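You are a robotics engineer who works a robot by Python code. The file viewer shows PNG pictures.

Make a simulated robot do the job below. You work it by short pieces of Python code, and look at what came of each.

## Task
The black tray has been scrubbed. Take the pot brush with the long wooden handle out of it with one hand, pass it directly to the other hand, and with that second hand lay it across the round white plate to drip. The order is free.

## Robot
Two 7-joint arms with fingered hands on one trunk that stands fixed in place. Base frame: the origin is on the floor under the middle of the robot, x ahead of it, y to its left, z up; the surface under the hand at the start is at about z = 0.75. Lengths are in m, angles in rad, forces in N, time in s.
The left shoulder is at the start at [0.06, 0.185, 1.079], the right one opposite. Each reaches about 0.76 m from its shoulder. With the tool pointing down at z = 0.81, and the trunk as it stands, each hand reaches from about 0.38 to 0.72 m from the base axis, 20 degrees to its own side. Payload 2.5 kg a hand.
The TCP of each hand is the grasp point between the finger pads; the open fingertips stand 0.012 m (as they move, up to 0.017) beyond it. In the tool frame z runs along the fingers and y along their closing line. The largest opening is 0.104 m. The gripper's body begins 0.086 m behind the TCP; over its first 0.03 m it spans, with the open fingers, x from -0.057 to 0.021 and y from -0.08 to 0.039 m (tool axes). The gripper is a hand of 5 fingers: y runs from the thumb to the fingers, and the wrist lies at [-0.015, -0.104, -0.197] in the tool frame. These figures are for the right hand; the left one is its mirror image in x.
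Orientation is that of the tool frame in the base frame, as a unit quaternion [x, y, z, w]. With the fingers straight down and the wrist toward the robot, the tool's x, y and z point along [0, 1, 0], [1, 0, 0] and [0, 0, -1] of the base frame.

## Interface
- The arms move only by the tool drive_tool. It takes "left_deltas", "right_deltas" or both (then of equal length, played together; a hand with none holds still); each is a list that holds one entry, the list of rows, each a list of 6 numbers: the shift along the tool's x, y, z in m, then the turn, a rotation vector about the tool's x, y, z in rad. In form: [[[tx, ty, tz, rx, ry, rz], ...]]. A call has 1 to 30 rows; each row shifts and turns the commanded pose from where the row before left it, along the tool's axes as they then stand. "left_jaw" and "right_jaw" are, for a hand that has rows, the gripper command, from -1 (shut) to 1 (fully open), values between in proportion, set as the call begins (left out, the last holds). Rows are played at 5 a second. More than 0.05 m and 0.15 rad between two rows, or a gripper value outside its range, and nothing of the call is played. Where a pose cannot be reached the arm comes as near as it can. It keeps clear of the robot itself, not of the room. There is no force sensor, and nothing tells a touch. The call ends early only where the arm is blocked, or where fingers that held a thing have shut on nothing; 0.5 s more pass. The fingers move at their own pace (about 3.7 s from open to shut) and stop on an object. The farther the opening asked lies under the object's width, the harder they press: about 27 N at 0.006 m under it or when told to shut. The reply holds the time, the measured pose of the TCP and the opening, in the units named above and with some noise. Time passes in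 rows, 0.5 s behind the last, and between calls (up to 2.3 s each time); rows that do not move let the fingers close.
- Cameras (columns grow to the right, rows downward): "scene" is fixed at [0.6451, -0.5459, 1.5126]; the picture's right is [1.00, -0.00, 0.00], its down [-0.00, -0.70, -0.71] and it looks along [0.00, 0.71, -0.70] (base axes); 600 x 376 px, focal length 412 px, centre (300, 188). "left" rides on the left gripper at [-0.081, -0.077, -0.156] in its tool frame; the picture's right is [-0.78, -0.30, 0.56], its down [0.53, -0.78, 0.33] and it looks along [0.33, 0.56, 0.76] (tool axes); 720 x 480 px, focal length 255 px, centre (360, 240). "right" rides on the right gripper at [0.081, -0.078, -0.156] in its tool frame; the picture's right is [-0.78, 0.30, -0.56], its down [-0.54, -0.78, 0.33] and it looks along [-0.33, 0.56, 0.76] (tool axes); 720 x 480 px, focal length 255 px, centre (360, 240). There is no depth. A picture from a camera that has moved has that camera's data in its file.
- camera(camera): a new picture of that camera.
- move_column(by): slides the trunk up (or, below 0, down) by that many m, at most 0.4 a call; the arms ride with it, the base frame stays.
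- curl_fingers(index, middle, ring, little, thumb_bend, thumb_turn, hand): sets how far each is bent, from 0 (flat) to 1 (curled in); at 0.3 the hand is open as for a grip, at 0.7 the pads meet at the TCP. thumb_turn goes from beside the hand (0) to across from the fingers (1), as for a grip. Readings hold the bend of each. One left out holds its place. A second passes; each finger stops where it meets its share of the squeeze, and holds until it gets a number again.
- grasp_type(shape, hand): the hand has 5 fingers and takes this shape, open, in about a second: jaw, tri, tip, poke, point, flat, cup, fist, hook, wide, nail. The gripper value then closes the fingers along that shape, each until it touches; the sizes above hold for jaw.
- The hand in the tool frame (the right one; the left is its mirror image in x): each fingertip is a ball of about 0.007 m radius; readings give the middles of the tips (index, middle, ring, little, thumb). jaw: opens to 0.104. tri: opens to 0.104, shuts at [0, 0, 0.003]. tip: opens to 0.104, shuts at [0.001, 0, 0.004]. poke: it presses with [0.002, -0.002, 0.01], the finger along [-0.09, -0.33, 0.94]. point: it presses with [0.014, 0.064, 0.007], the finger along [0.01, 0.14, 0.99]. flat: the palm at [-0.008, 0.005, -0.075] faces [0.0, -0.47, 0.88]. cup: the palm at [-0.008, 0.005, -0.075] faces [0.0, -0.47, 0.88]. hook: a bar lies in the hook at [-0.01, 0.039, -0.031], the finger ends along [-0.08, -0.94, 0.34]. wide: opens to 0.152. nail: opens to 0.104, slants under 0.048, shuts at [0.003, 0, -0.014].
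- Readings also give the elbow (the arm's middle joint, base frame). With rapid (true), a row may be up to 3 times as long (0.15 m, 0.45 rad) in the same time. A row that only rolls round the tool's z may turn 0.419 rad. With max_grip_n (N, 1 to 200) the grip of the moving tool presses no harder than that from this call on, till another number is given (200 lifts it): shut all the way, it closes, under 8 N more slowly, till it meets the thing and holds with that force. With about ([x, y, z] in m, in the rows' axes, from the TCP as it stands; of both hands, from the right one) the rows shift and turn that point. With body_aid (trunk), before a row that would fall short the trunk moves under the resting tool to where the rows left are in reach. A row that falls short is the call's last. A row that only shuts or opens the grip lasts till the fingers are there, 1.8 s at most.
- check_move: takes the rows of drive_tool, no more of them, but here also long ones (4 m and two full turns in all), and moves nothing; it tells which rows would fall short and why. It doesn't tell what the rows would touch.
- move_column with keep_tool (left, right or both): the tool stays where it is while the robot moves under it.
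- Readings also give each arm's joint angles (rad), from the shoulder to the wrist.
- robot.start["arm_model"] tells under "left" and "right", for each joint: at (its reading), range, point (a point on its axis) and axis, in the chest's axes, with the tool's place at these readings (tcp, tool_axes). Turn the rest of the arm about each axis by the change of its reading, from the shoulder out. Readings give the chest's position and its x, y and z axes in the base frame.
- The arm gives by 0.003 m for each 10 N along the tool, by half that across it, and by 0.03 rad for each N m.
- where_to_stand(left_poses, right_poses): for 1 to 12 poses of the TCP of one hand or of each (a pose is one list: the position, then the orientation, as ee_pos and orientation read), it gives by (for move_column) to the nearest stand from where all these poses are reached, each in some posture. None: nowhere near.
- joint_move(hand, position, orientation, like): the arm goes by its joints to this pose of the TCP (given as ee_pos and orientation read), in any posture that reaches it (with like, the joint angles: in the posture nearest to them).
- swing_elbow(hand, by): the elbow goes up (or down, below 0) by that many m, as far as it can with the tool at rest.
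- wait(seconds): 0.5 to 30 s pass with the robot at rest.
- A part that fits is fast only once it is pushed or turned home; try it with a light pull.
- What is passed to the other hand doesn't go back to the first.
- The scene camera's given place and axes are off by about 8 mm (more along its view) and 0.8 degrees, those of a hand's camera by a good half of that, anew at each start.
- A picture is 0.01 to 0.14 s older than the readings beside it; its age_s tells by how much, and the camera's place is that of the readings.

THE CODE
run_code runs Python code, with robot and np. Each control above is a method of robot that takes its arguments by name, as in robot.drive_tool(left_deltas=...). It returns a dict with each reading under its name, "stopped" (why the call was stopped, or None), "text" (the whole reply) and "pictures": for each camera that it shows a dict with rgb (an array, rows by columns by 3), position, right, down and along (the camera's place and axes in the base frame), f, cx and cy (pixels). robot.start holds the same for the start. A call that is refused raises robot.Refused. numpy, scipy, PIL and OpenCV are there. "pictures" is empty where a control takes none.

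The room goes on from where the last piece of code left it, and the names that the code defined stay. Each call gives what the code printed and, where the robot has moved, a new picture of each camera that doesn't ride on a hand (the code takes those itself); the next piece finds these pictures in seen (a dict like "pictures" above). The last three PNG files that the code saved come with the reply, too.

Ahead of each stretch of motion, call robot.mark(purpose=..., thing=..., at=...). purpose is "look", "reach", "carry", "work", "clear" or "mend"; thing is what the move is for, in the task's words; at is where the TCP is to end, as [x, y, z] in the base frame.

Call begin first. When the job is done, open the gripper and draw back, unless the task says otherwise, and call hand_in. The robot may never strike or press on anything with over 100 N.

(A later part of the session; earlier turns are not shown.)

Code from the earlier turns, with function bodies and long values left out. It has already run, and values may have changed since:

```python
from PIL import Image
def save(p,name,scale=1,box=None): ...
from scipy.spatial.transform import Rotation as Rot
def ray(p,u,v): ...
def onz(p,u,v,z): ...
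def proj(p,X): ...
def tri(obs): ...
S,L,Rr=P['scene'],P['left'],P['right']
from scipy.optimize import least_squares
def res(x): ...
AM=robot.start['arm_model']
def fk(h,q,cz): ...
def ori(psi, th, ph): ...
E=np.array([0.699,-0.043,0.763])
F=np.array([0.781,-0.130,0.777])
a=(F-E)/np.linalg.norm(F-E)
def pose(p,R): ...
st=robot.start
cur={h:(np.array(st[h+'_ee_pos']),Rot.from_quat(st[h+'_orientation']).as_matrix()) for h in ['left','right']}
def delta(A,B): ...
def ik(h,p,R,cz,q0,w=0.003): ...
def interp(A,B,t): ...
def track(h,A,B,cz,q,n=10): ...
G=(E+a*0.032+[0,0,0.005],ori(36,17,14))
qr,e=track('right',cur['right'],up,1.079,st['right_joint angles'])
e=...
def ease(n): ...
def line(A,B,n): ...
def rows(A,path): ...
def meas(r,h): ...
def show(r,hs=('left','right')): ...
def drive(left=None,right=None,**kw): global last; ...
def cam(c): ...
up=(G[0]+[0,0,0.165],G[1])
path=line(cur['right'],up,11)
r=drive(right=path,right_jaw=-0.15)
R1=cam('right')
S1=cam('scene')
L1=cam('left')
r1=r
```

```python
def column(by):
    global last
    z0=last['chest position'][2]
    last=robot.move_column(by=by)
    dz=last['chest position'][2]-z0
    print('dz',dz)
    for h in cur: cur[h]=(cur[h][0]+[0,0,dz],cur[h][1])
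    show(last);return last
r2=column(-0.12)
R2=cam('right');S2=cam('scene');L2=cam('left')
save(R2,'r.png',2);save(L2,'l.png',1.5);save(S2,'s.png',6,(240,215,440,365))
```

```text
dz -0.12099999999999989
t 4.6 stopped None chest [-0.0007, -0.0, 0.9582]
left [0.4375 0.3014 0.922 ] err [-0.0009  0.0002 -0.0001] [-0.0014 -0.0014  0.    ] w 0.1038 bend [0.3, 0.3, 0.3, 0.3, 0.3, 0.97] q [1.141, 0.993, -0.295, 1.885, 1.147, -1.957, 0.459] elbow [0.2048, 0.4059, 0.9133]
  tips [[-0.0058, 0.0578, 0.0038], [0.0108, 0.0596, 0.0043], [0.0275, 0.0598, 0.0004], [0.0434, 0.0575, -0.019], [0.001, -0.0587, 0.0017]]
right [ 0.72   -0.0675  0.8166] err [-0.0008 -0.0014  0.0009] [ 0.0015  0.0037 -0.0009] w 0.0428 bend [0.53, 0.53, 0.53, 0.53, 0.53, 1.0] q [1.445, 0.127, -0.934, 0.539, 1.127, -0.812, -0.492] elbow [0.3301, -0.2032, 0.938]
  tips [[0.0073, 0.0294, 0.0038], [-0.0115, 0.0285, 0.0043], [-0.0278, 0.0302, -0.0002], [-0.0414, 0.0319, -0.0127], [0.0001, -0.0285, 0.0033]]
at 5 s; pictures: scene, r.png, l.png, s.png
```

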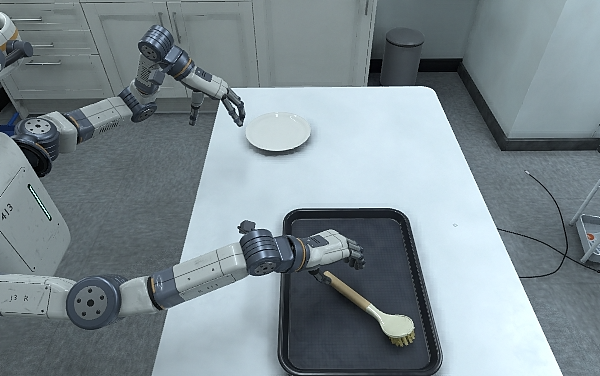

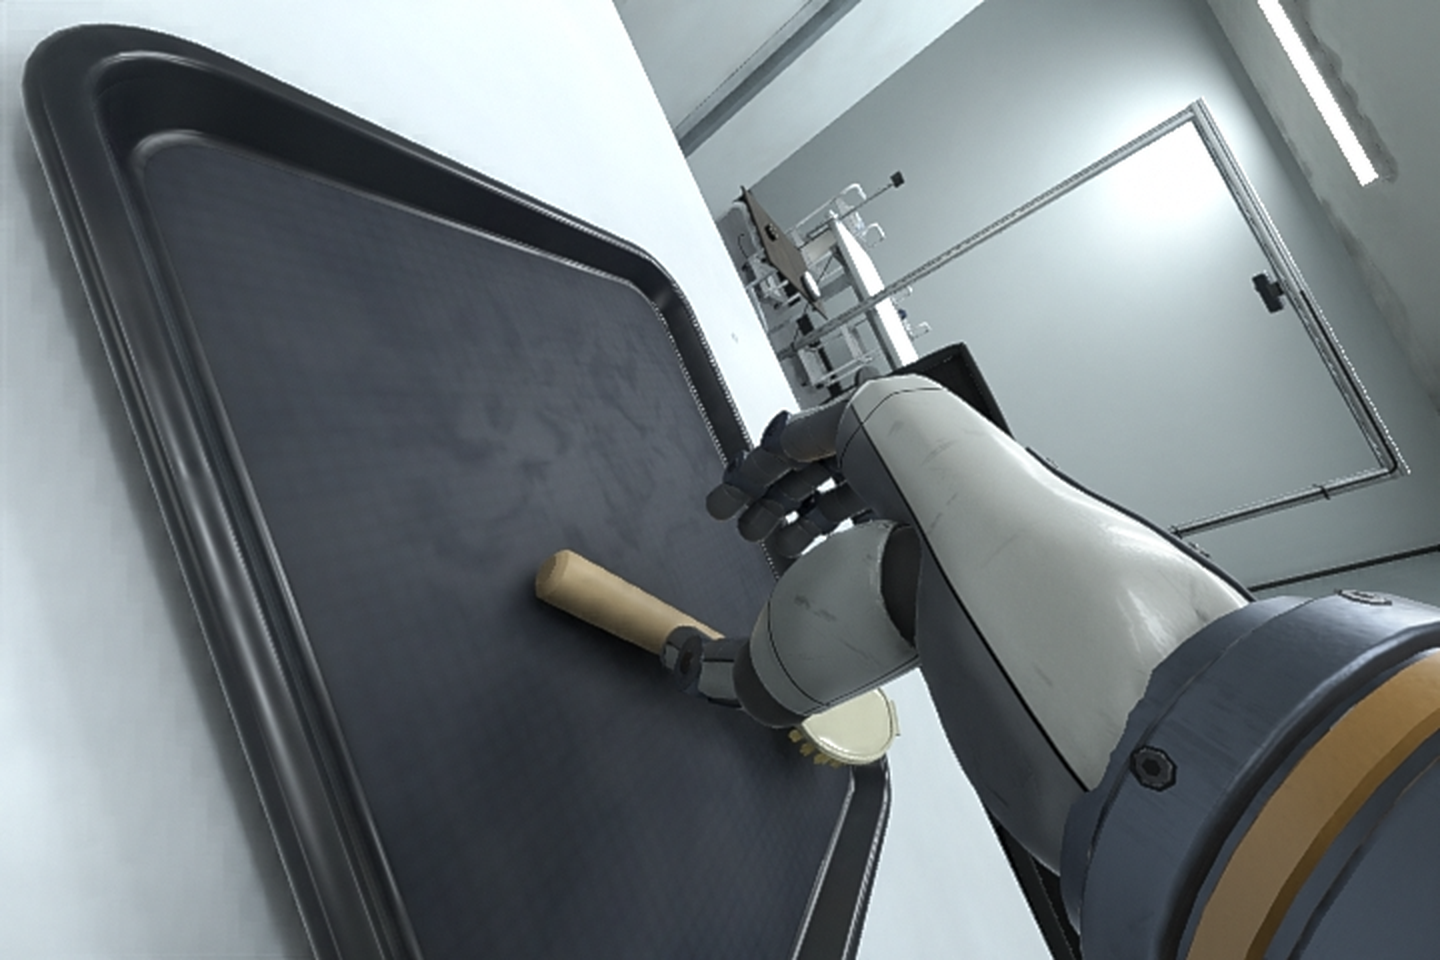

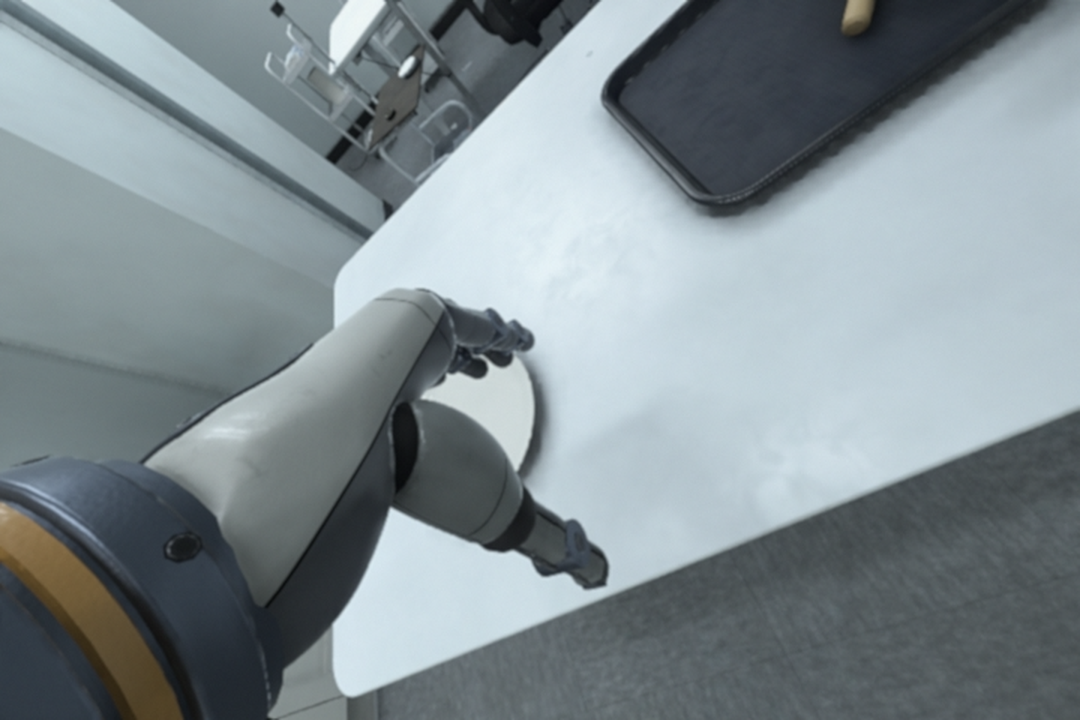

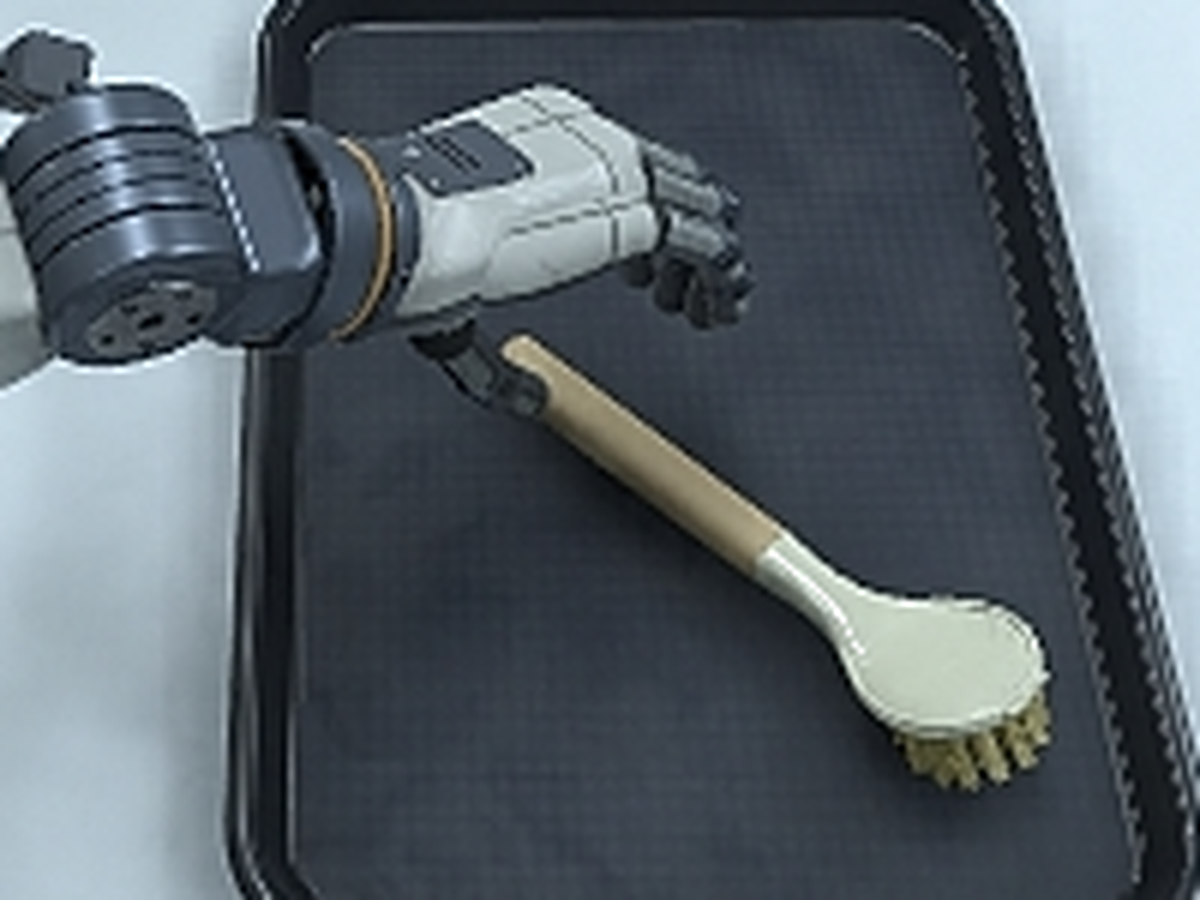

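```python
from PIL import ImageDraw
def montage(items,name,half=20,sc=8,cols=4,gain=1):
    n=len(items);W=2*half*sc
    M=Image.new('RGB',(W*cols,W*((n+cols-1)//cols)))
    for i,it in enumerate(items):
        p,u,v=it[:3]
        x0,y0=int(round(u))-half,int(round(v))-half
        im=Image.fromarray(np.clip(np.array(p['rgb'])*float(gain),0,255).astype(np.uint8)).crop((x0,y0,x0+2*half,y0+2*half)).resize((W,W),Image.BICUBIC)
        d=ImageDraw.Draw(im);cx,cy=(u-x0)*sc,(v-y0)*sc
        d.line([cx-6,cy,cx+6,cy],fill='red');d.line([cx,cy-6,cx,cy+6],fill='red')
        if len(it)>3: rr=it[3]*sc;d.ellipse([cx-rr,cy-rr,cx+rr,cy+rr],outline='red')
        d.text((3,3),f'{i}: {u:.1f},{v:.1f}',fill='yellow')
        M.paste(im,(W*(i%cols),W*(i//cols)))
    M.save(name)
end=[(S,324.7,274.0),(L,566.1,87.3),(Rr,309.0,214.1),(R1,196.5,325.0),(R2,273.0,286.5),(L2,568.3,19.3)]
fer=[(S,368.3,307.7),(L,582.7,23.6),(Rr,366.5,207.1),(R1,296.5,358.5)]
spk=[(S,455.3,225.3),(L,414,78.7),(Rr,313.3,75.3),(R1,323.3,198.5),(R2,367.5,168.7),(L2,393,36)]
montage(end+fer+spk,'m.png')
def tips(r,h):
    p,R=meas(r,h);return np.array(r[h+'_fingertips'])@R.T+p
def ti(p,X,rad=0.007):
    uv=proj(p,X);return (p,uv[0],uv[1],rad*p['f']/((X-p['position'])@p['along']))
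T0=tips(st,'right');T1=tips(r1,'right');T2=tips(r2,'right');TL=tips(st,'left');TL2=tips(r2,'left')
montage([ti(Rr,T0[0]),ti(Rr,T0[4]),ti(R1,T1[0]),ti(R1,T1[1]),ti(R1,T1[2]),ti(R1,T1[4]),ti(L,TL[0]),ti(L,TL[1]),ti(L,TL[2]),ti(L,TL[4]),ti(S,T0[4]),ti(S1,T1[4]),ti(S2,T2[4]),ti(S,TL[4]),ti(S2,TL2[4]),ti(S2,TL2[0])],'m2.png',gain=1.6)
print(tri(end),tri(end[2:5]),tri(fer),tri(spk))
```

```text
(array([ 0.6984, -0.0419,  0.7609]), [0.0029, 0.0035, 0.0028, 0.0037, 0.0027, 0.0013]) (array([ 0.695 , -0.0402,  0.7646]), [0.0033, 0.0015, 0.002]) (array([ 0.7817, -0.1297,  0.7729]), [0.0014, 0.0023, 0.002, 0.0041]) (array([1.026 , 0.105 , 0.7499]), [0.0042, 0.0024, 0.0054, 0.0016, 0.0021, 0.0014])
at 5 s; pictures: m.png, m2.png
```

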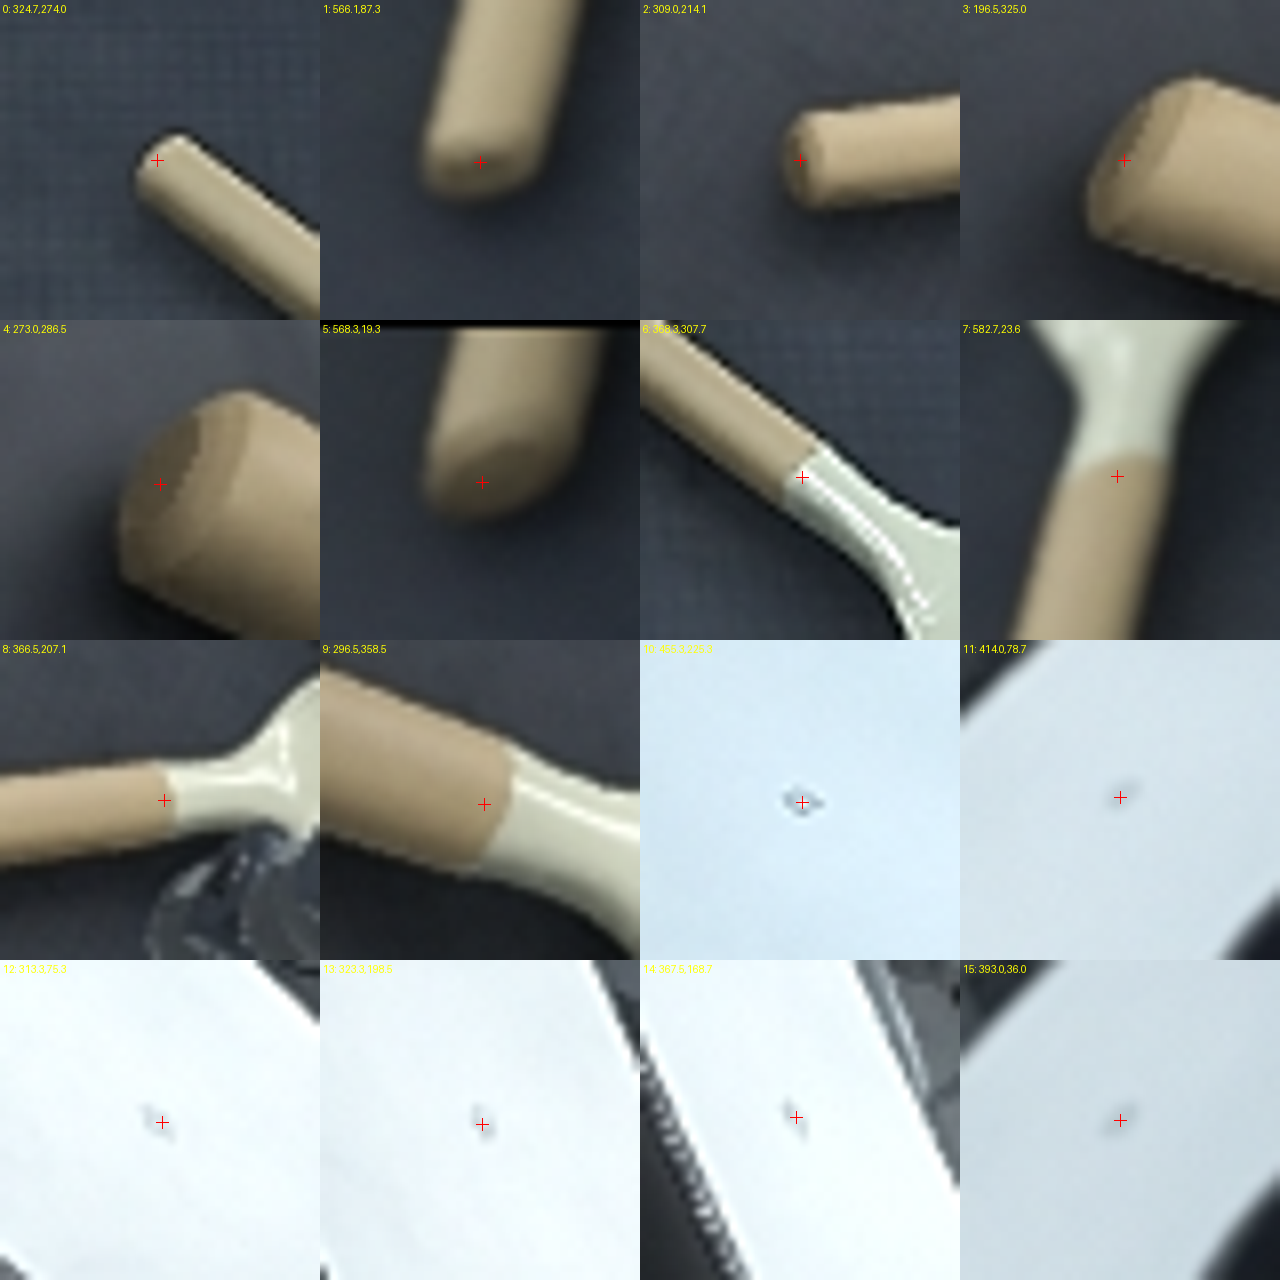

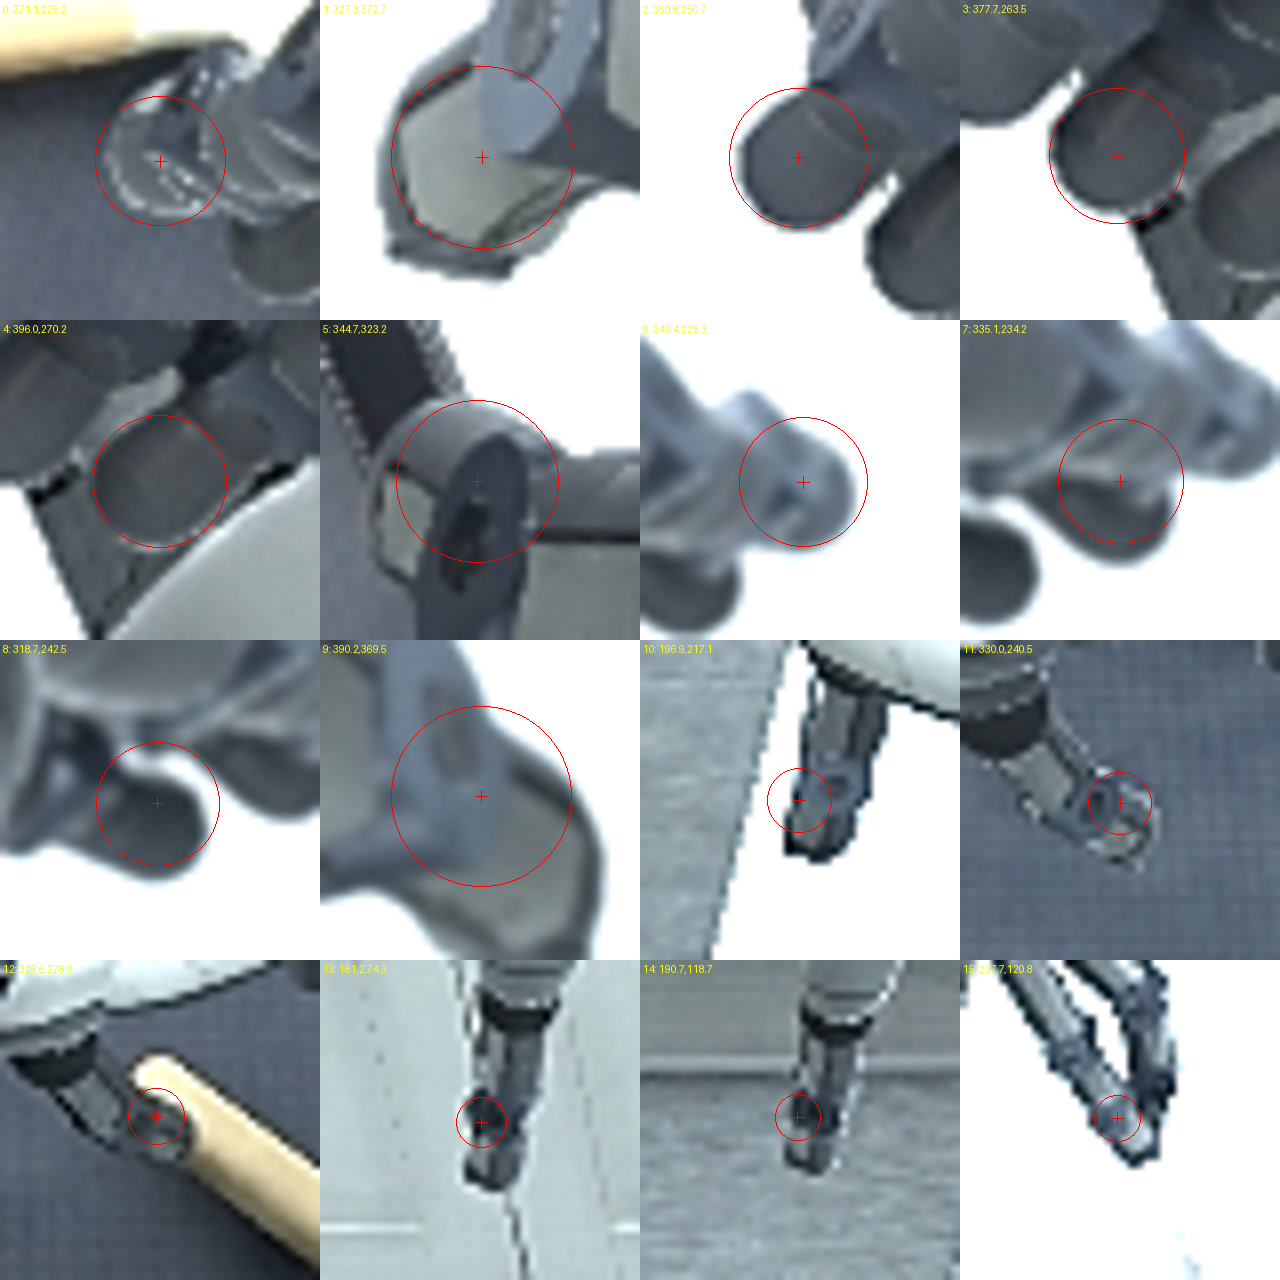

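```python
import cv2
from scipy.ndimage import map_coordinates,gaussian_filter
for p in (S,S1,S2): p['cam']='scene'
for p in (L,L1,L2): p['cam']='left'
for p in (Rr,R1,R2): p['cam']='right'
def corr(p,c):
    B=np.array([p['right'],p['down'],p['along']]).T
    U,_,Vt=np.linalg.svd(B);B=U@Vt
    q=dict(p);q['position']=p['position']+B@c[:3];B2=B@Rot.from_rotvec(c[3:6]).as_matrix()
    q['right'],q['down'],q['along']=B2.T;return q
def edgepts(p,A,B,n=12,w=6):
    g=gaussian_filter(np.array(p['rgb']).astype(float).mean(2),0.7);A=np.array(A,float);B=np.array(B,float)
    d=(B-A)/np.linalg.norm(B-A);nn=np.array([-d[1],d[0]]);out=[];ts=np.arange(-w,w,0.1)
    for t in np.linspace(0,1,n):
        c=A+(B-A)*t;v=0
        for k in (-2,-1,0,1,2):
            q=c+d*k+ts[:,None]*nn;v=v+map_coordinates(g,[q[:,1]-0.5,q[:,0]-0.5],order=1,mode='nearest')
        gr=np.abs(np.gradient(gaussian_filter(v,5)));out.append(c+nn*ts[gr.argmax()])
    return [(p,*q) for q in out]
near=edgepts(S,(155,368),(190,226))+edgepts(S,(207,153),(220,102),5)+edgepts(L,(420,403),(712,280))+edgepts(L2,(420,392),(712,276))+edgepts(L2,(250,459),(370,412),5)+edgepts(Rr,(5,402),(270,474))
far=edgepts(S,(440,103),(558,368))+edgepts(L,(280,176),(455,10))+edgepts(L2,(235,167),(395,6))+edgepts(Rr,(275,5),(445,173))+edgepts(R1,(262,6),(355,218))+edgepts(R1,(425,368),(467,472),5)+edgepts(R2,(309,5),(395,195))
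side=edgepts(S,(240,87.5),(420,86))+edgepts(L,(268,350),(277,425),5)+edgepts(L2,(222,405),(222,445),5)
known=[(R1,T1[0],361.1,251.2),(R1,T1[1],377.7,262.5),(R1,T1[2],395.8,269.9),(Rr,T0[0],371.5,224.8),(L,TL[0],348.4,227.0),(L,TL[1],334.5,237.4),(L,TL[2],318.2,245.2),(S,T0[4],198.9,220.4),(S1,T1[4],330.7,243.5),(S2,T2[4],327.5,280.6),(S,TL[4],182.3,79.0),(S2,TL2[4],191.7,122.5),(S2,TL2[0],239.7,124.0)]
end=[(S,324.5,273.8),(L,566.1,88.3),(Rr,308.6,214.3),(R1,196.2,324.5),(R2,272.8,285.8),(L2,568.5,19.3)]
def unpack(x): return {'scene':x[0:6],'left':x[6:12],'right':x[12:18]}
def res(x):
    C=unpack(x);cache={}
    def cp(p):
        if id(p) not in cache: cache[id(p)]=corr(p,C[p['cam']])
        return cache[id(p)]
    r=[x[0:3]/[0.005,0.005,0.01],x[3:6]/0.008,x[6:9]/0.003,x[9:12]/0.005,x[12:15]/0.003,x[15:18]/0.005]
    for p,X,u,v in known: r.append((proj(cp(p),X)-[u,v])/1.0)
    for i,ob in enumerate((end,fer,spk)):
        for p,u,v in ob: r.append((proj(cp(p),x[18+3*i:21+3*i])-[u,v])/0.6)
    zt=x[26];k=x[30]
    for ob,A,B in ((near,[x[27],0],[x[27]+k*.1,.1]),(far,[x[28],0],[x[28]+k*.1,.1]),(side,[.7,x[29]],[.8,x[29]-k*.1])):
        for p,u,v in ob:
            q=cp(p);nn=np.cross(np.r_[A,zt+x[31]]-q['position'],np.r_[B,zt+x[31]]-q['position']);nn/=np.linalg.norm(nn)
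            r.append([ray(q,u,v)[1]@nn*p['f']/1.2])
    r.append([(x[31]+0.001)/0.002])
    return np.concatenate(r)
x0=np.r_[np.zeros(18),E,F,1.026,.105,.75,.382,1.118,.735,0,0]
o=least_squares(res,x0,x_scale=0.01);sd=np.sqrt(np.diag(np.linalg.inv(o.jac.T@o.jac)))
CAL=unpack(o.x);print(CAL);print(o.x[18:],sd[18:],np.sqrt((o.fun**2).mean()),np.abs(o.fun).max())
print(o.fun[18:18+26+32].round(1))
def cc(p): return corr(p,CAL[p['cam']])
def ortho(p,z,xr,yr,st_=0.001):
    X,Y=np.meshgrid(np.arange(*xr,st_),np.arange(yr[1],yr[0],-st_))
    uv=proj(cc(p),np.stack([X,Y,np.full_like(X,z)],-1))-0.5
    return cv2.remap(np.array(p['rgb']).astype(np.float32),uv[...,0].astype(np.float32),uv[...,1].astype(np.float32),cv2.INTER_CUBIC)
def bp(im): g=im.mean(2);g=gaussian_filter(g,1.5)-gaussian_filter(g,8);return (g-g.mean())/g.std()
for z in np.arange(0.744,0.764,0.002):
    A_,B_,C_=[bp(ortho(p,z,(0.69,0.83),(-0.02,0.08))) for p in (R1,R2,Rr)]
    print(round(z,3),(A_*B_).mean().round(3),(A_*C_).mean().round(3),(B_*C_).mean().round(3))
```

```text
{'scene': array([ 0.001 , -0.0024, -0.0087,  0.004 , -0.0036,  0.0063]), 'left': array([ 0.0011, -0.0015,  0.0041,  0.0029, -0.0029,  0.0066]), 'right': array([ 0.0005,  0.0002,  0.0027, -0.0018, -0.0022, -0.0122])}
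[ 0.697  -0.0411  0.7607  0.7797 -0.1282  0.7743  1.0238  0.1048  0.749
  0.3708  1.122   0.7578  0.0033 -0.0006] [0.0011 0.0005 0.0012 0.0014 0.0008 0.0015 0.002  0.0011 0.0013 0.0009
 0.0025 0.0035 0.0025 0.0012] 0.49912059536418546 2.644846891623549
[-0.4 -1.  -0.1  0.9  0.3  0.5 -0.1 -0.3  0.2  0.6 -0.3 -0.7 -0.6  0.
  0.4  0.   0.3 -0.8  0.4 -0.1  0.6  0.   0.8  0.2 -0.7  0.5 -0.1  1.3
 -1.6  0.6 -0.7  0.7  0.4 -1.2  0.1 -0.1  2.2 -0.4 -0.1 -0.6 -0.7  0.1
 -0.6  0.3  0.6  1.  -0.3  0.1  0.  -0.5 -0.8 -0.2  0.3 -0.4  0.1  0.6
 -0.   0. ]
0.744 0.379 0.715 0.333
0.746 0.533 0.783 0.467
0.748 0.698 0.842 0.626
0.75 0.834 0.888 0.773
0.752 0.91 0.917 0.875
0.754 0.893 0.927 0.894
0.756 0.786 0.916 0.82
0.758 0.615 0.885 0.672
0.76 0.424 0.836 0.492
0.762 0.257 0.77 0.33
0.764 0.1 0.699 0.191
at 5 s; pictures: none, as the robot has not moved
```

```python
E=o.x[18:21].copy();F=o.x[21:24].copy();a=(F-E)/np.linalg.norm(F-E);n=np.cross([0,0,1],a);n/=np.linalg.norm(n);u_=np.cross(a,n)
print(a,np.degrees(np.arctan2(n[1],n[0])),np.linalg.norm(F-E))
for nm,p,smax in (('S',S,.11),('L',L,.11),('R0',Rr,.11),('R1',R1,.11),('R2',R2,.035)):
    q=cc(p);v=E-q['position'];w=np.cross(a,v);w/=np.linalg.norm(w)
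    out=[]
    for sg in (1,-1):
        pts=edgepts(p,proj(q,E+a*0.012+sg*w*0.0095),proj(q,E+a*smax+sg*w*0.0095),4,3)
        ds=[]
        for _,uu,vv in pts:
            oo,d=ray(q,uu,vv);m=np.cross(a,d);m/=np.linalg.norm(m);ds.append((oo-E)@m)
        out.append(ds)
    out=np.array(out);print(nm,'dir',np.degrees(np.arctan2(w@u_,w@n)).round(),'width',out[0]-out[1],'mid',out.mean(0))
ims=[ortho(p,0.788,(0.68,0.9),(-0.24,-0.02),0.0004) for p in (S,R1)]
Image.fromarray(np.clip(np.hstack(ims),0,255).astype(np.uint8)).save('o.png')
print(tri([(cc(S),398,325.5),(cc(Rr),395,201.2),(cc(R1),342,371.5),(cc(R2),423,360)]))
Bf=np.array([a,n,u_]).T
for s,psi,th,ph in [(0.034,36,17,14),(0.034,36,15,14),(0.034,32,15,12),(0.034,40,17,15),(0.038,36,17,14)]:
    R=ori(psi,th,ph);p=E+a*s;p[2]=0.768
    tp=np.array([[0.0068,0.016,0.004],[-0.0113,0.018,0.004],[-0.0275,0.020,0],[-0.0415,0.02,-0.012],[0,-0.0165,0.003]])@R.T+p
    print(s,psi,th,ph,np.linalg.norm(p+R@[-0.015,-0.104,-0.197]-[0.0593,-0.185,0.958]));print(np.c_[(tp-E)@Bf,tp[:,2]])
```

```text
[ 0.684  -0.7209  0.1119] 43.49702448962446 0.12091044724184787
S dir 28.0 width [0.0158 0.0157 0.0155 0.0152] mid [0.0027 0.0025 0.0023 0.0021]
L dir 7.0 width [0.0197 0.0197 0.0196 0.0193] mid [-0.0003 -0.0002  0.      0.0001]
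R0 dir 20.0 width [0.0166 0.0168 0.0194 0.0192] mid [0.0021 0.002  0.0006 0.0001]
R1 dir 20.0 width [0.0209 0.0207 0.0204 0.0198] mid [0.0003 0.0001 0.0001 0.    ]
R2 dir 32.0 width [0.0208 0.0209 0.021  0.0207] mid [0.0005 0.0004 0.0003 0.0003]
(array([ 0.8271, -0.177 ,  0.7892]), [0.0021, 0.0015, 0.001, 0.0042])
0.034 36 17 14 0.5230835563618952
[[ 0.0297  0.0172  0.0032  0.7672]
 [ 0.0477  0.0168  0.0061  0.7721]
 [ 0.0631  0.0157  0.0126  0.7803]
 [ 0.075   0.0108  0.0259  0.7948]
 [ 0.0335 -0.015  -0.004   0.7605]]
0.034 36 15 14 0.5269314876918701
[[ 0.0298  0.0172  0.0026  0.7666]
 [ 0.0478  0.0169  0.0055  0.7715]
 [ 0.0633  0.0158  0.0119  0.7797]
 [ 0.0751  0.0113  0.0253  0.7943]
 [ 0.0334 -0.0153 -0.0034  0.761 ]]
0.034 32 15 12 0.5259378349094551
[[ 0.031   0.0175  0.0027  0.7669]
 [ 0.049   0.0159  0.005   0.7711]
 [ 0.0646  0.0138  0.0109  0.7788]
 [ 0.0765  0.0085  0.0239  0.793 ]
 [ 0.0321 -0.0152 -0.0033  0.761 ]]
0.034 40 17 15 0.5261687254573515
[[ 0.0285  0.0169  0.0032  0.7671]
 [ 0.0464  0.0177  0.0064  0.7723]
 [ 0.0618  0.0176  0.0132  0.7808]
 [ 0.0737  0.0134  0.0267  0.7955]
 [ 0.0346 -0.015  -0.0041  0.7606]]
0.038 36 17 14 0.5255575709003186
[[ 0.0337  0.0172  0.0027  0.7672]
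 [ 0.0516  0.0168  0.0057  0.7721]
 [ 0.0671  0.0157  0.0122  0.7803]
 [ 0.0789  0.0108  0.0255  0.7948]
 [ 0.0374 -0.015  -0.0044  0.7605]]
at 5 s; pictures: o.png
```

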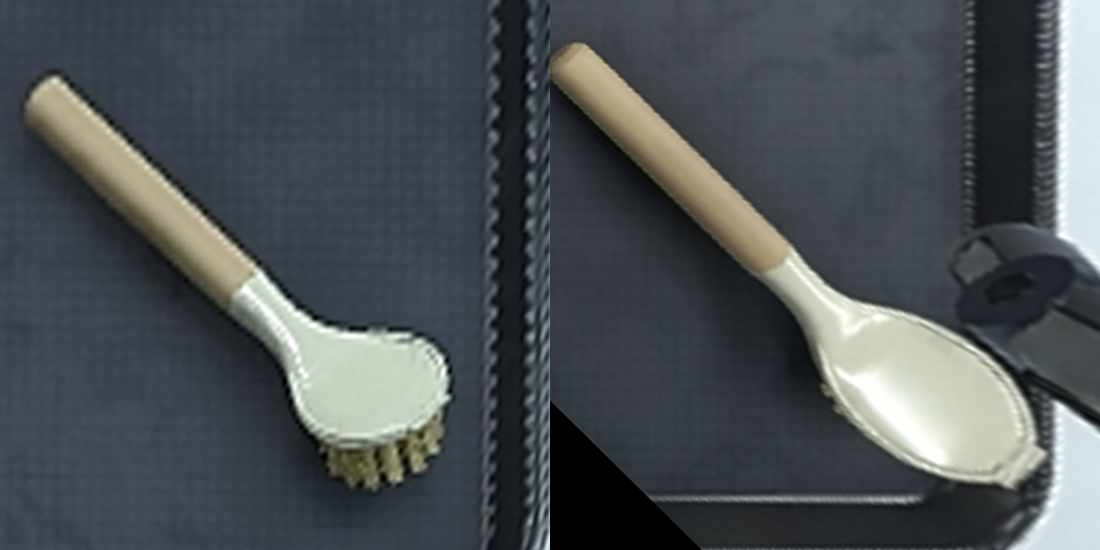

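```python
p=E+a*0.032;p[2]=0.7695
G=(p,ori(30,16,8.5))
print(np.linalg.norm(p+G[1]@[-0.015,-0.104,-0.197]-[0.0593,-0.185,0.958]))
path=line(cur['right'],G,7)
chk=robot.check_move(right_deltas=[rows(cur['right'],path)])['text'];print(chk)
if 'every row' in chk:
    robot.mark(purpose='reach',thing='pot brush',at=list(map(float,G[0])))
    r3=drive(right=path,right_jaw=2*0.035/0.104-1)
    R3=cam('right');S3=cam('scene')
    print((tips(r3,'right')-E)@Bf,tips(r3,'right')[:,2])
    save(R3,'r.png',5,(270,200,510,380));save(S3,'s.png',6,(240,215,440,365))
```

```text
0.5247667582358738
every row is in reach
right fingertips at the last pose, as now bent (base frame): [[0.741, -0.044, 0.773], [0.749, -0.058, 0.775], [0.756, -0.072, 0.782], [0.761, -0.084, 0.797], [0.696, -0.079, 0.759]]
t 6.5 stopped None chest [-0.001, -0.0, 0.9582]
right [ 0.7196 -0.0657  0.7727] err [ 0.0007 -0.0016  0.0032] [-0.0001 -0.0029  0.003 ] w 0.034 bend [0.57, 0.57, 0.56, 0.56, 0.57, 1.0] q [1.384, 0.094, -0.937, 0.485, 1.072, -0.747, -0.353] elbow [0.3273, -0.1937, 0.9193]
  tips [[0.0063, 0.0247, 0.0043], [-0.011, 0.0232, 0.0034], [-0.0272, 0.0252, -0.0003], [-0.0418, 0.0267, -0.0118], [0.0, -0.0239, 0.0031]]
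[[ 0.0342  0.0252  0.0099]
 [ 0.0506  0.0195  0.0111]
 [ 0.0664  0.0168  0.0159]
 [ 0.0798  0.0121  0.028 ]
 [ 0.0297 -0.0224 -0.0008]] [0.7744 0.7775 0.7839 0.7975 0.7632]
at 6 s; pictures: scene, r.png, s.png
```

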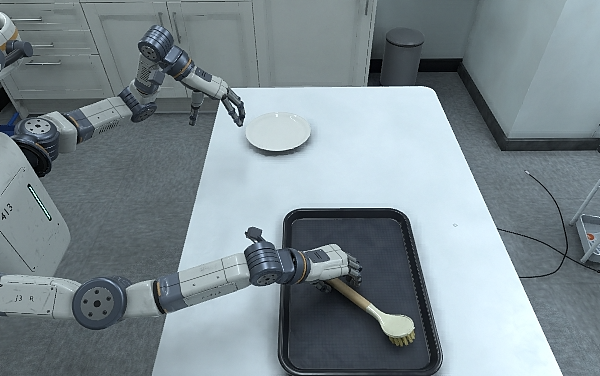

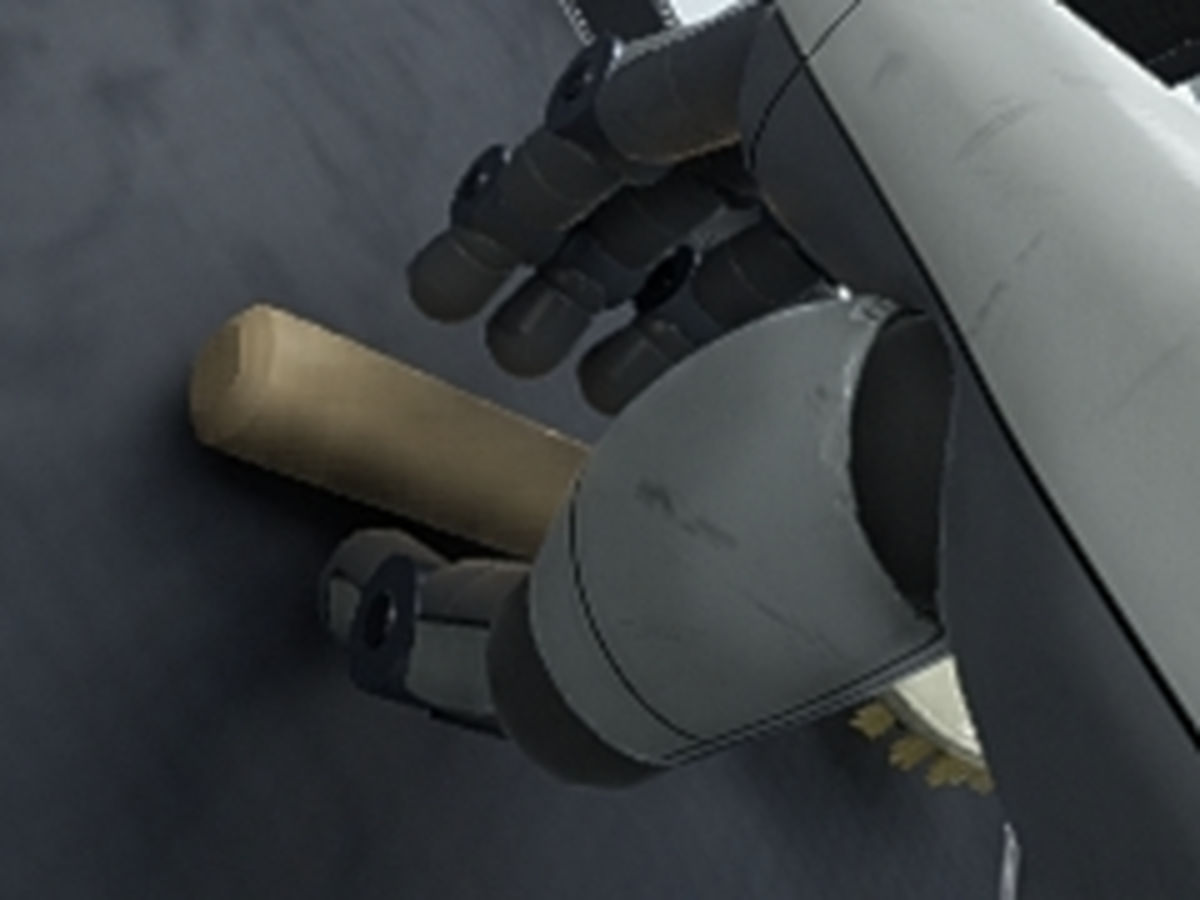

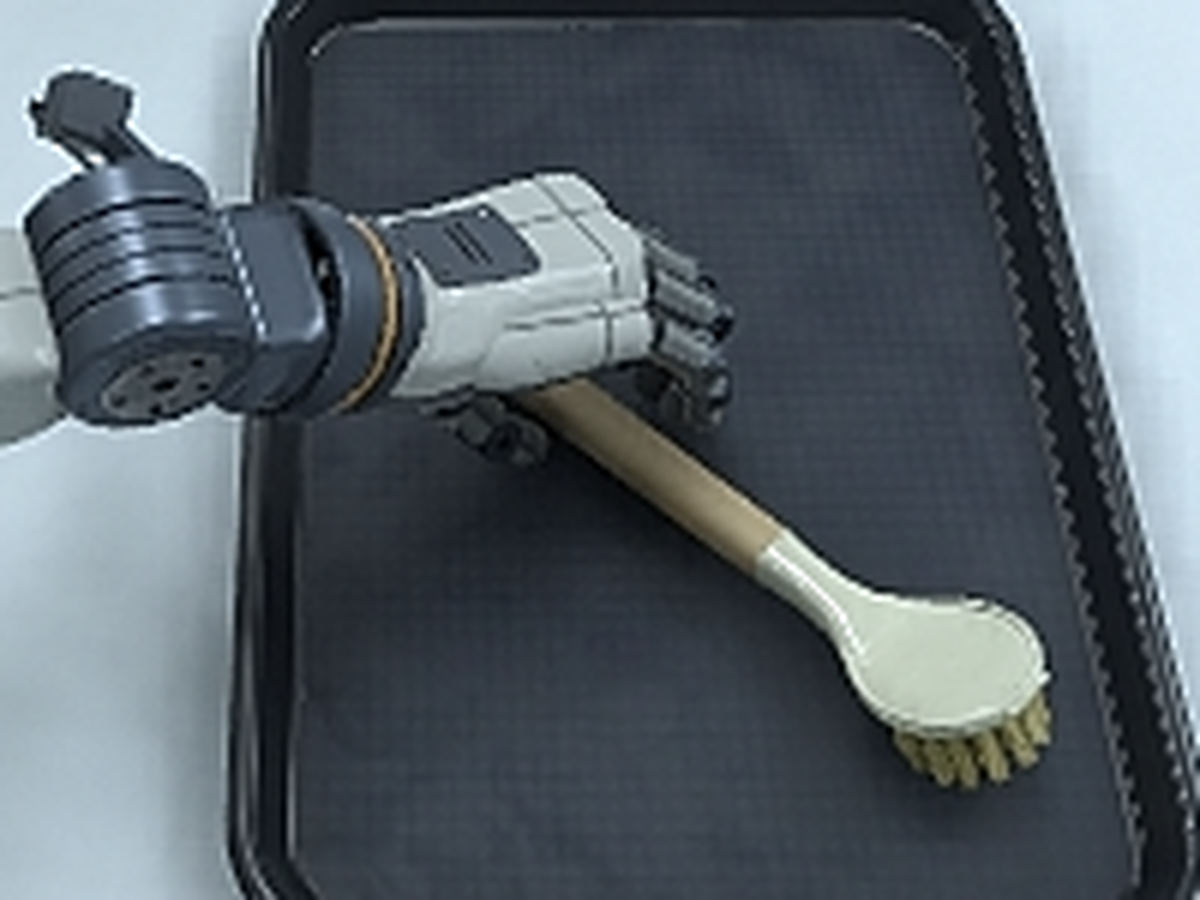

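```python
def cam(c):
    p=robot.camera(camera=c)['pictures'][c];p['cam']=c;return p
R3['cam']='right';S3['cam']='scene'
print(proj(cc(R3),E),(270+217/5,200+372/5))
print(tri([(cc(p),u,v) for p,u,v in end[2:5]]+[(cc(R3),270+217/5,200+372/5)]))
for z in np.arange(0.749,0.759,0.001):
    A_,B_,C_=[bp(ortho(p,z,(0.69,0.77),(0.0,0.08))) for p in (R1,R2,R3)]
    print(round(z,3),(A_*B_).mean().round(3),(A_*C_).mean().round(3),(B_*C_).mean().round(3))
print(robot.camera(camera='right')['text'])
print(robot.check_move(right_deltas=[[[0,0,0,0,0,0]]])['text'])
print(tips(r3,'right'))
```

```text
[311.3878 275.4233] (313.4, 274.4)
(array([ 0.6956, -0.0412,  0.7635]), [0.0007, 0.0006, 0.0008, 0.0005])
0.749 0.82 0.5 0.819
0.75 0.857 0.574 0.84
0.751 0.886 0.647 0.858
0.752 0.902 0.718 0.875
0.753 0.905 0.782 0.89
0.754 0.894 0.834 0.905
0.755 0.868 0.866 0.923
0.756 0.828 0.869 0.937
0.757 0.774 0.841 0.95
0.758 0.716 0.788 0.962
0.759 0.651 0.715 0.972
taken
every row is in reach
right fingertips at the last pose, as now bent (base frame): [[0.737, -0.046, 0.772], [0.745, -0.061, 0.774], [0.752, -0.074, 0.78], [0.758, -0.086, 0.795], [0.7, -0.076, 0.76]]
[[ 0.7379 -0.0476  0.7744]
 [ 0.7449 -0.0632  0.7775]
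 [ 0.7534 -0.0761  0.7839]
 [ 0.7582 -0.088   0.7975]
 [ 0.7011 -0.0779  0.7632]]
at 6 s; pictures: scene
```

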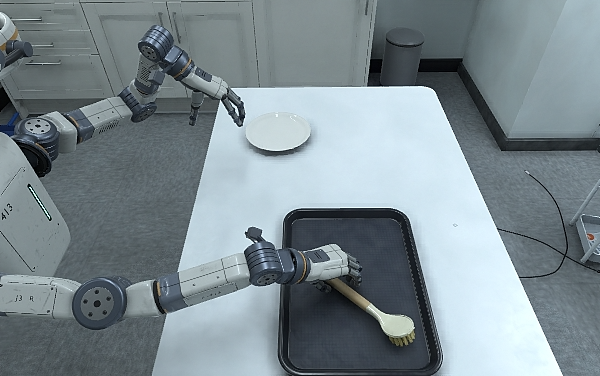

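```python
G2=(G[0]+[0,0,-0.0025],G[1])
robot.mark(purpose='reach',thing='pot brush',at=list(map(float,G2[0])))
r4=drive(right=[G2,G2,G2],right_jaw=-1)
R4=cam('right');S4=cam('scene')
print((tips(r4,'right')-E)@Bf,tips(r4,'right')[:,2])
save(R4,'r.png',5,(270,200,510,380));save(S4,'s.png',6,(240,215,440,365))
```

```text
t 7.5 stopped None chest [-0.001, -0.0, 0.9582]
right [ 0.7203 -0.0649  0.7698] err [ 0.0014 -0.0008  0.0028] [-0.0029 -0.0032  0.0004] w 0.0201 bend [0.65, 0.61, 0.62, 0.67, 0.61, 1.0] q [1.381, 0.093, -0.937, 0.482, 1.072, -0.74, -0.358] elbow [0.3274, -0.1919, 0.9168]
  tips [[0.0063, 0.0136, 0.0044], [-0.0108, 0.0182, 0.0042], [-0.027, 0.0179, 0.0003], [-0.043, 0.0141, -0.0128], [-0.0013, -0.0184, 0.0033]]
[[ 0.0314  0.0158  0.0042]
 [ 0.0489  0.0162  0.0063]
 [ 0.0642  0.0112  0.0107]
 [ 0.0777  0.0008  0.023 ]
 [ 0.0318 -0.0164 -0.0025]] [0.7684 0.7725 0.7785 0.7923 0.7618]
at 7 s; pictures: scene, r.png, s.png
```

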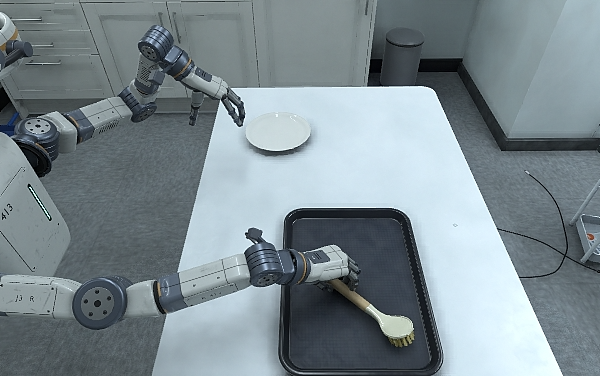

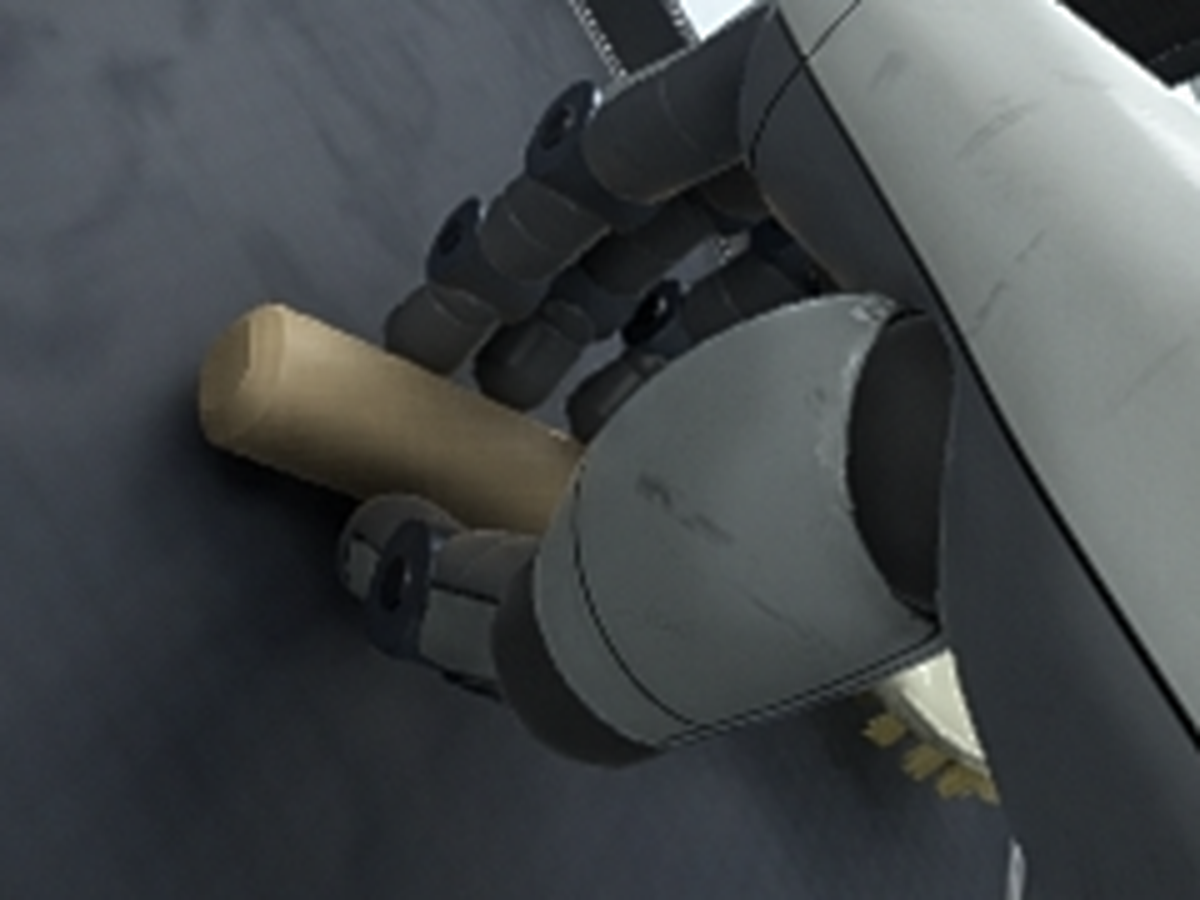

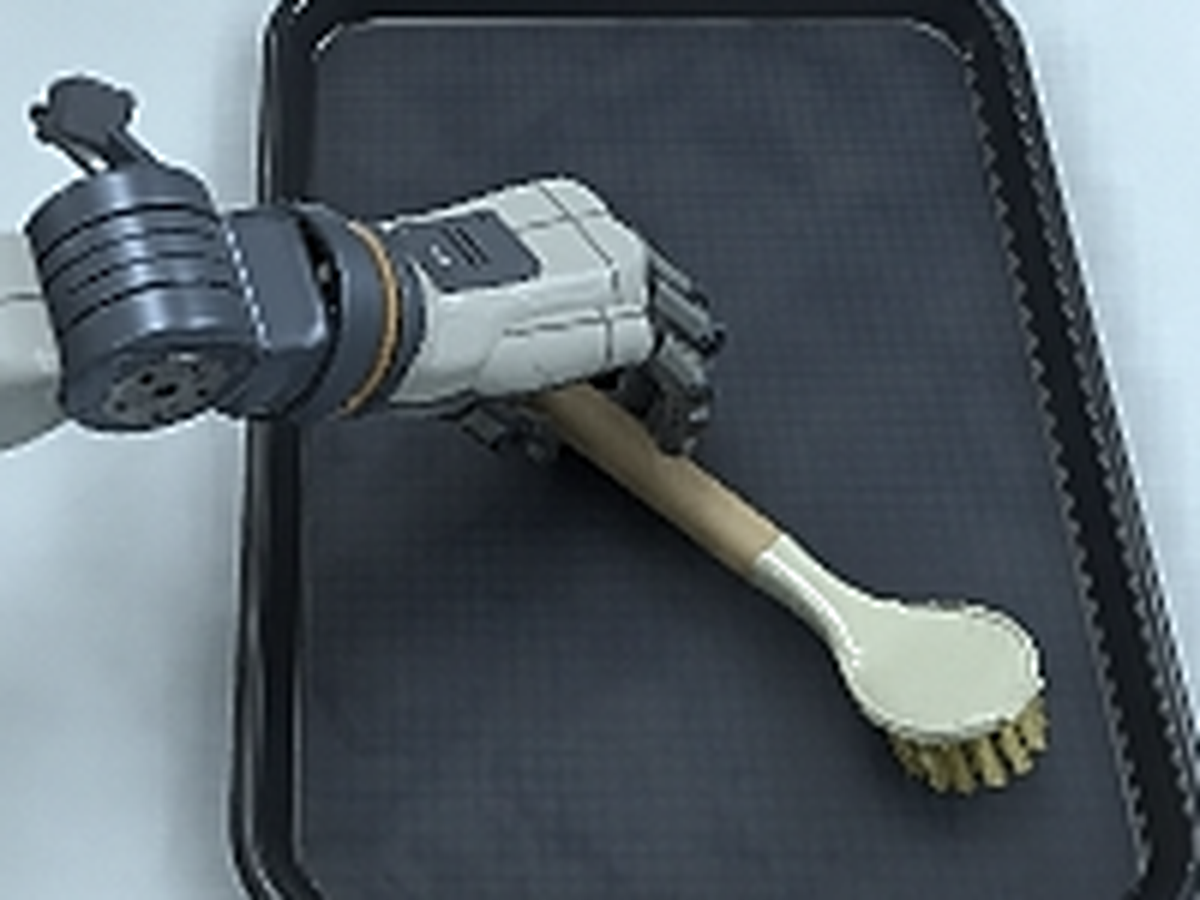

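```python
U1=(G2[0]+[-0.004,0,0.03],G2[1])
robot.mark(purpose='carry',thing='pot brush',at=list(map(float,U1[0])))
r5=drive(right=[G2,G2]+line(G2,U1,5))
R5=cam('right');S5=cam('scene');L5=cam('left')
save(R5,'r.png',5,(270,200,510,400));save(S5,'s.png',6,(240,215,440,365))
```

```text
t 9.4 stopped None chest [-0.0007, -0.0, 0.9582]
right [ 0.714  -0.0636  0.7959] err [-0.0009  0.0005 -0.0011] [ 0.0008 -0.0007  0.0005] w 0.0132 bend [0.64, 0.65, 0.68, 0.69, 0.63, 1.0] q [1.401, 0.134, -0.942, 0.59, 1.037, -0.817, -0.274] elbow [0.3282, -0.2037, 0.9243]
  tips [[0.0022, 0.0139, 0.0041], [-0.011, 0.0145, 0.0035], [-0.0266, 0.0113, -0.0013], [-0.0436, 0.0112, -0.0122], [0.0001, -0.013, 0.0016]]
at 9 s; pictures: scene, r.png, s.png
```

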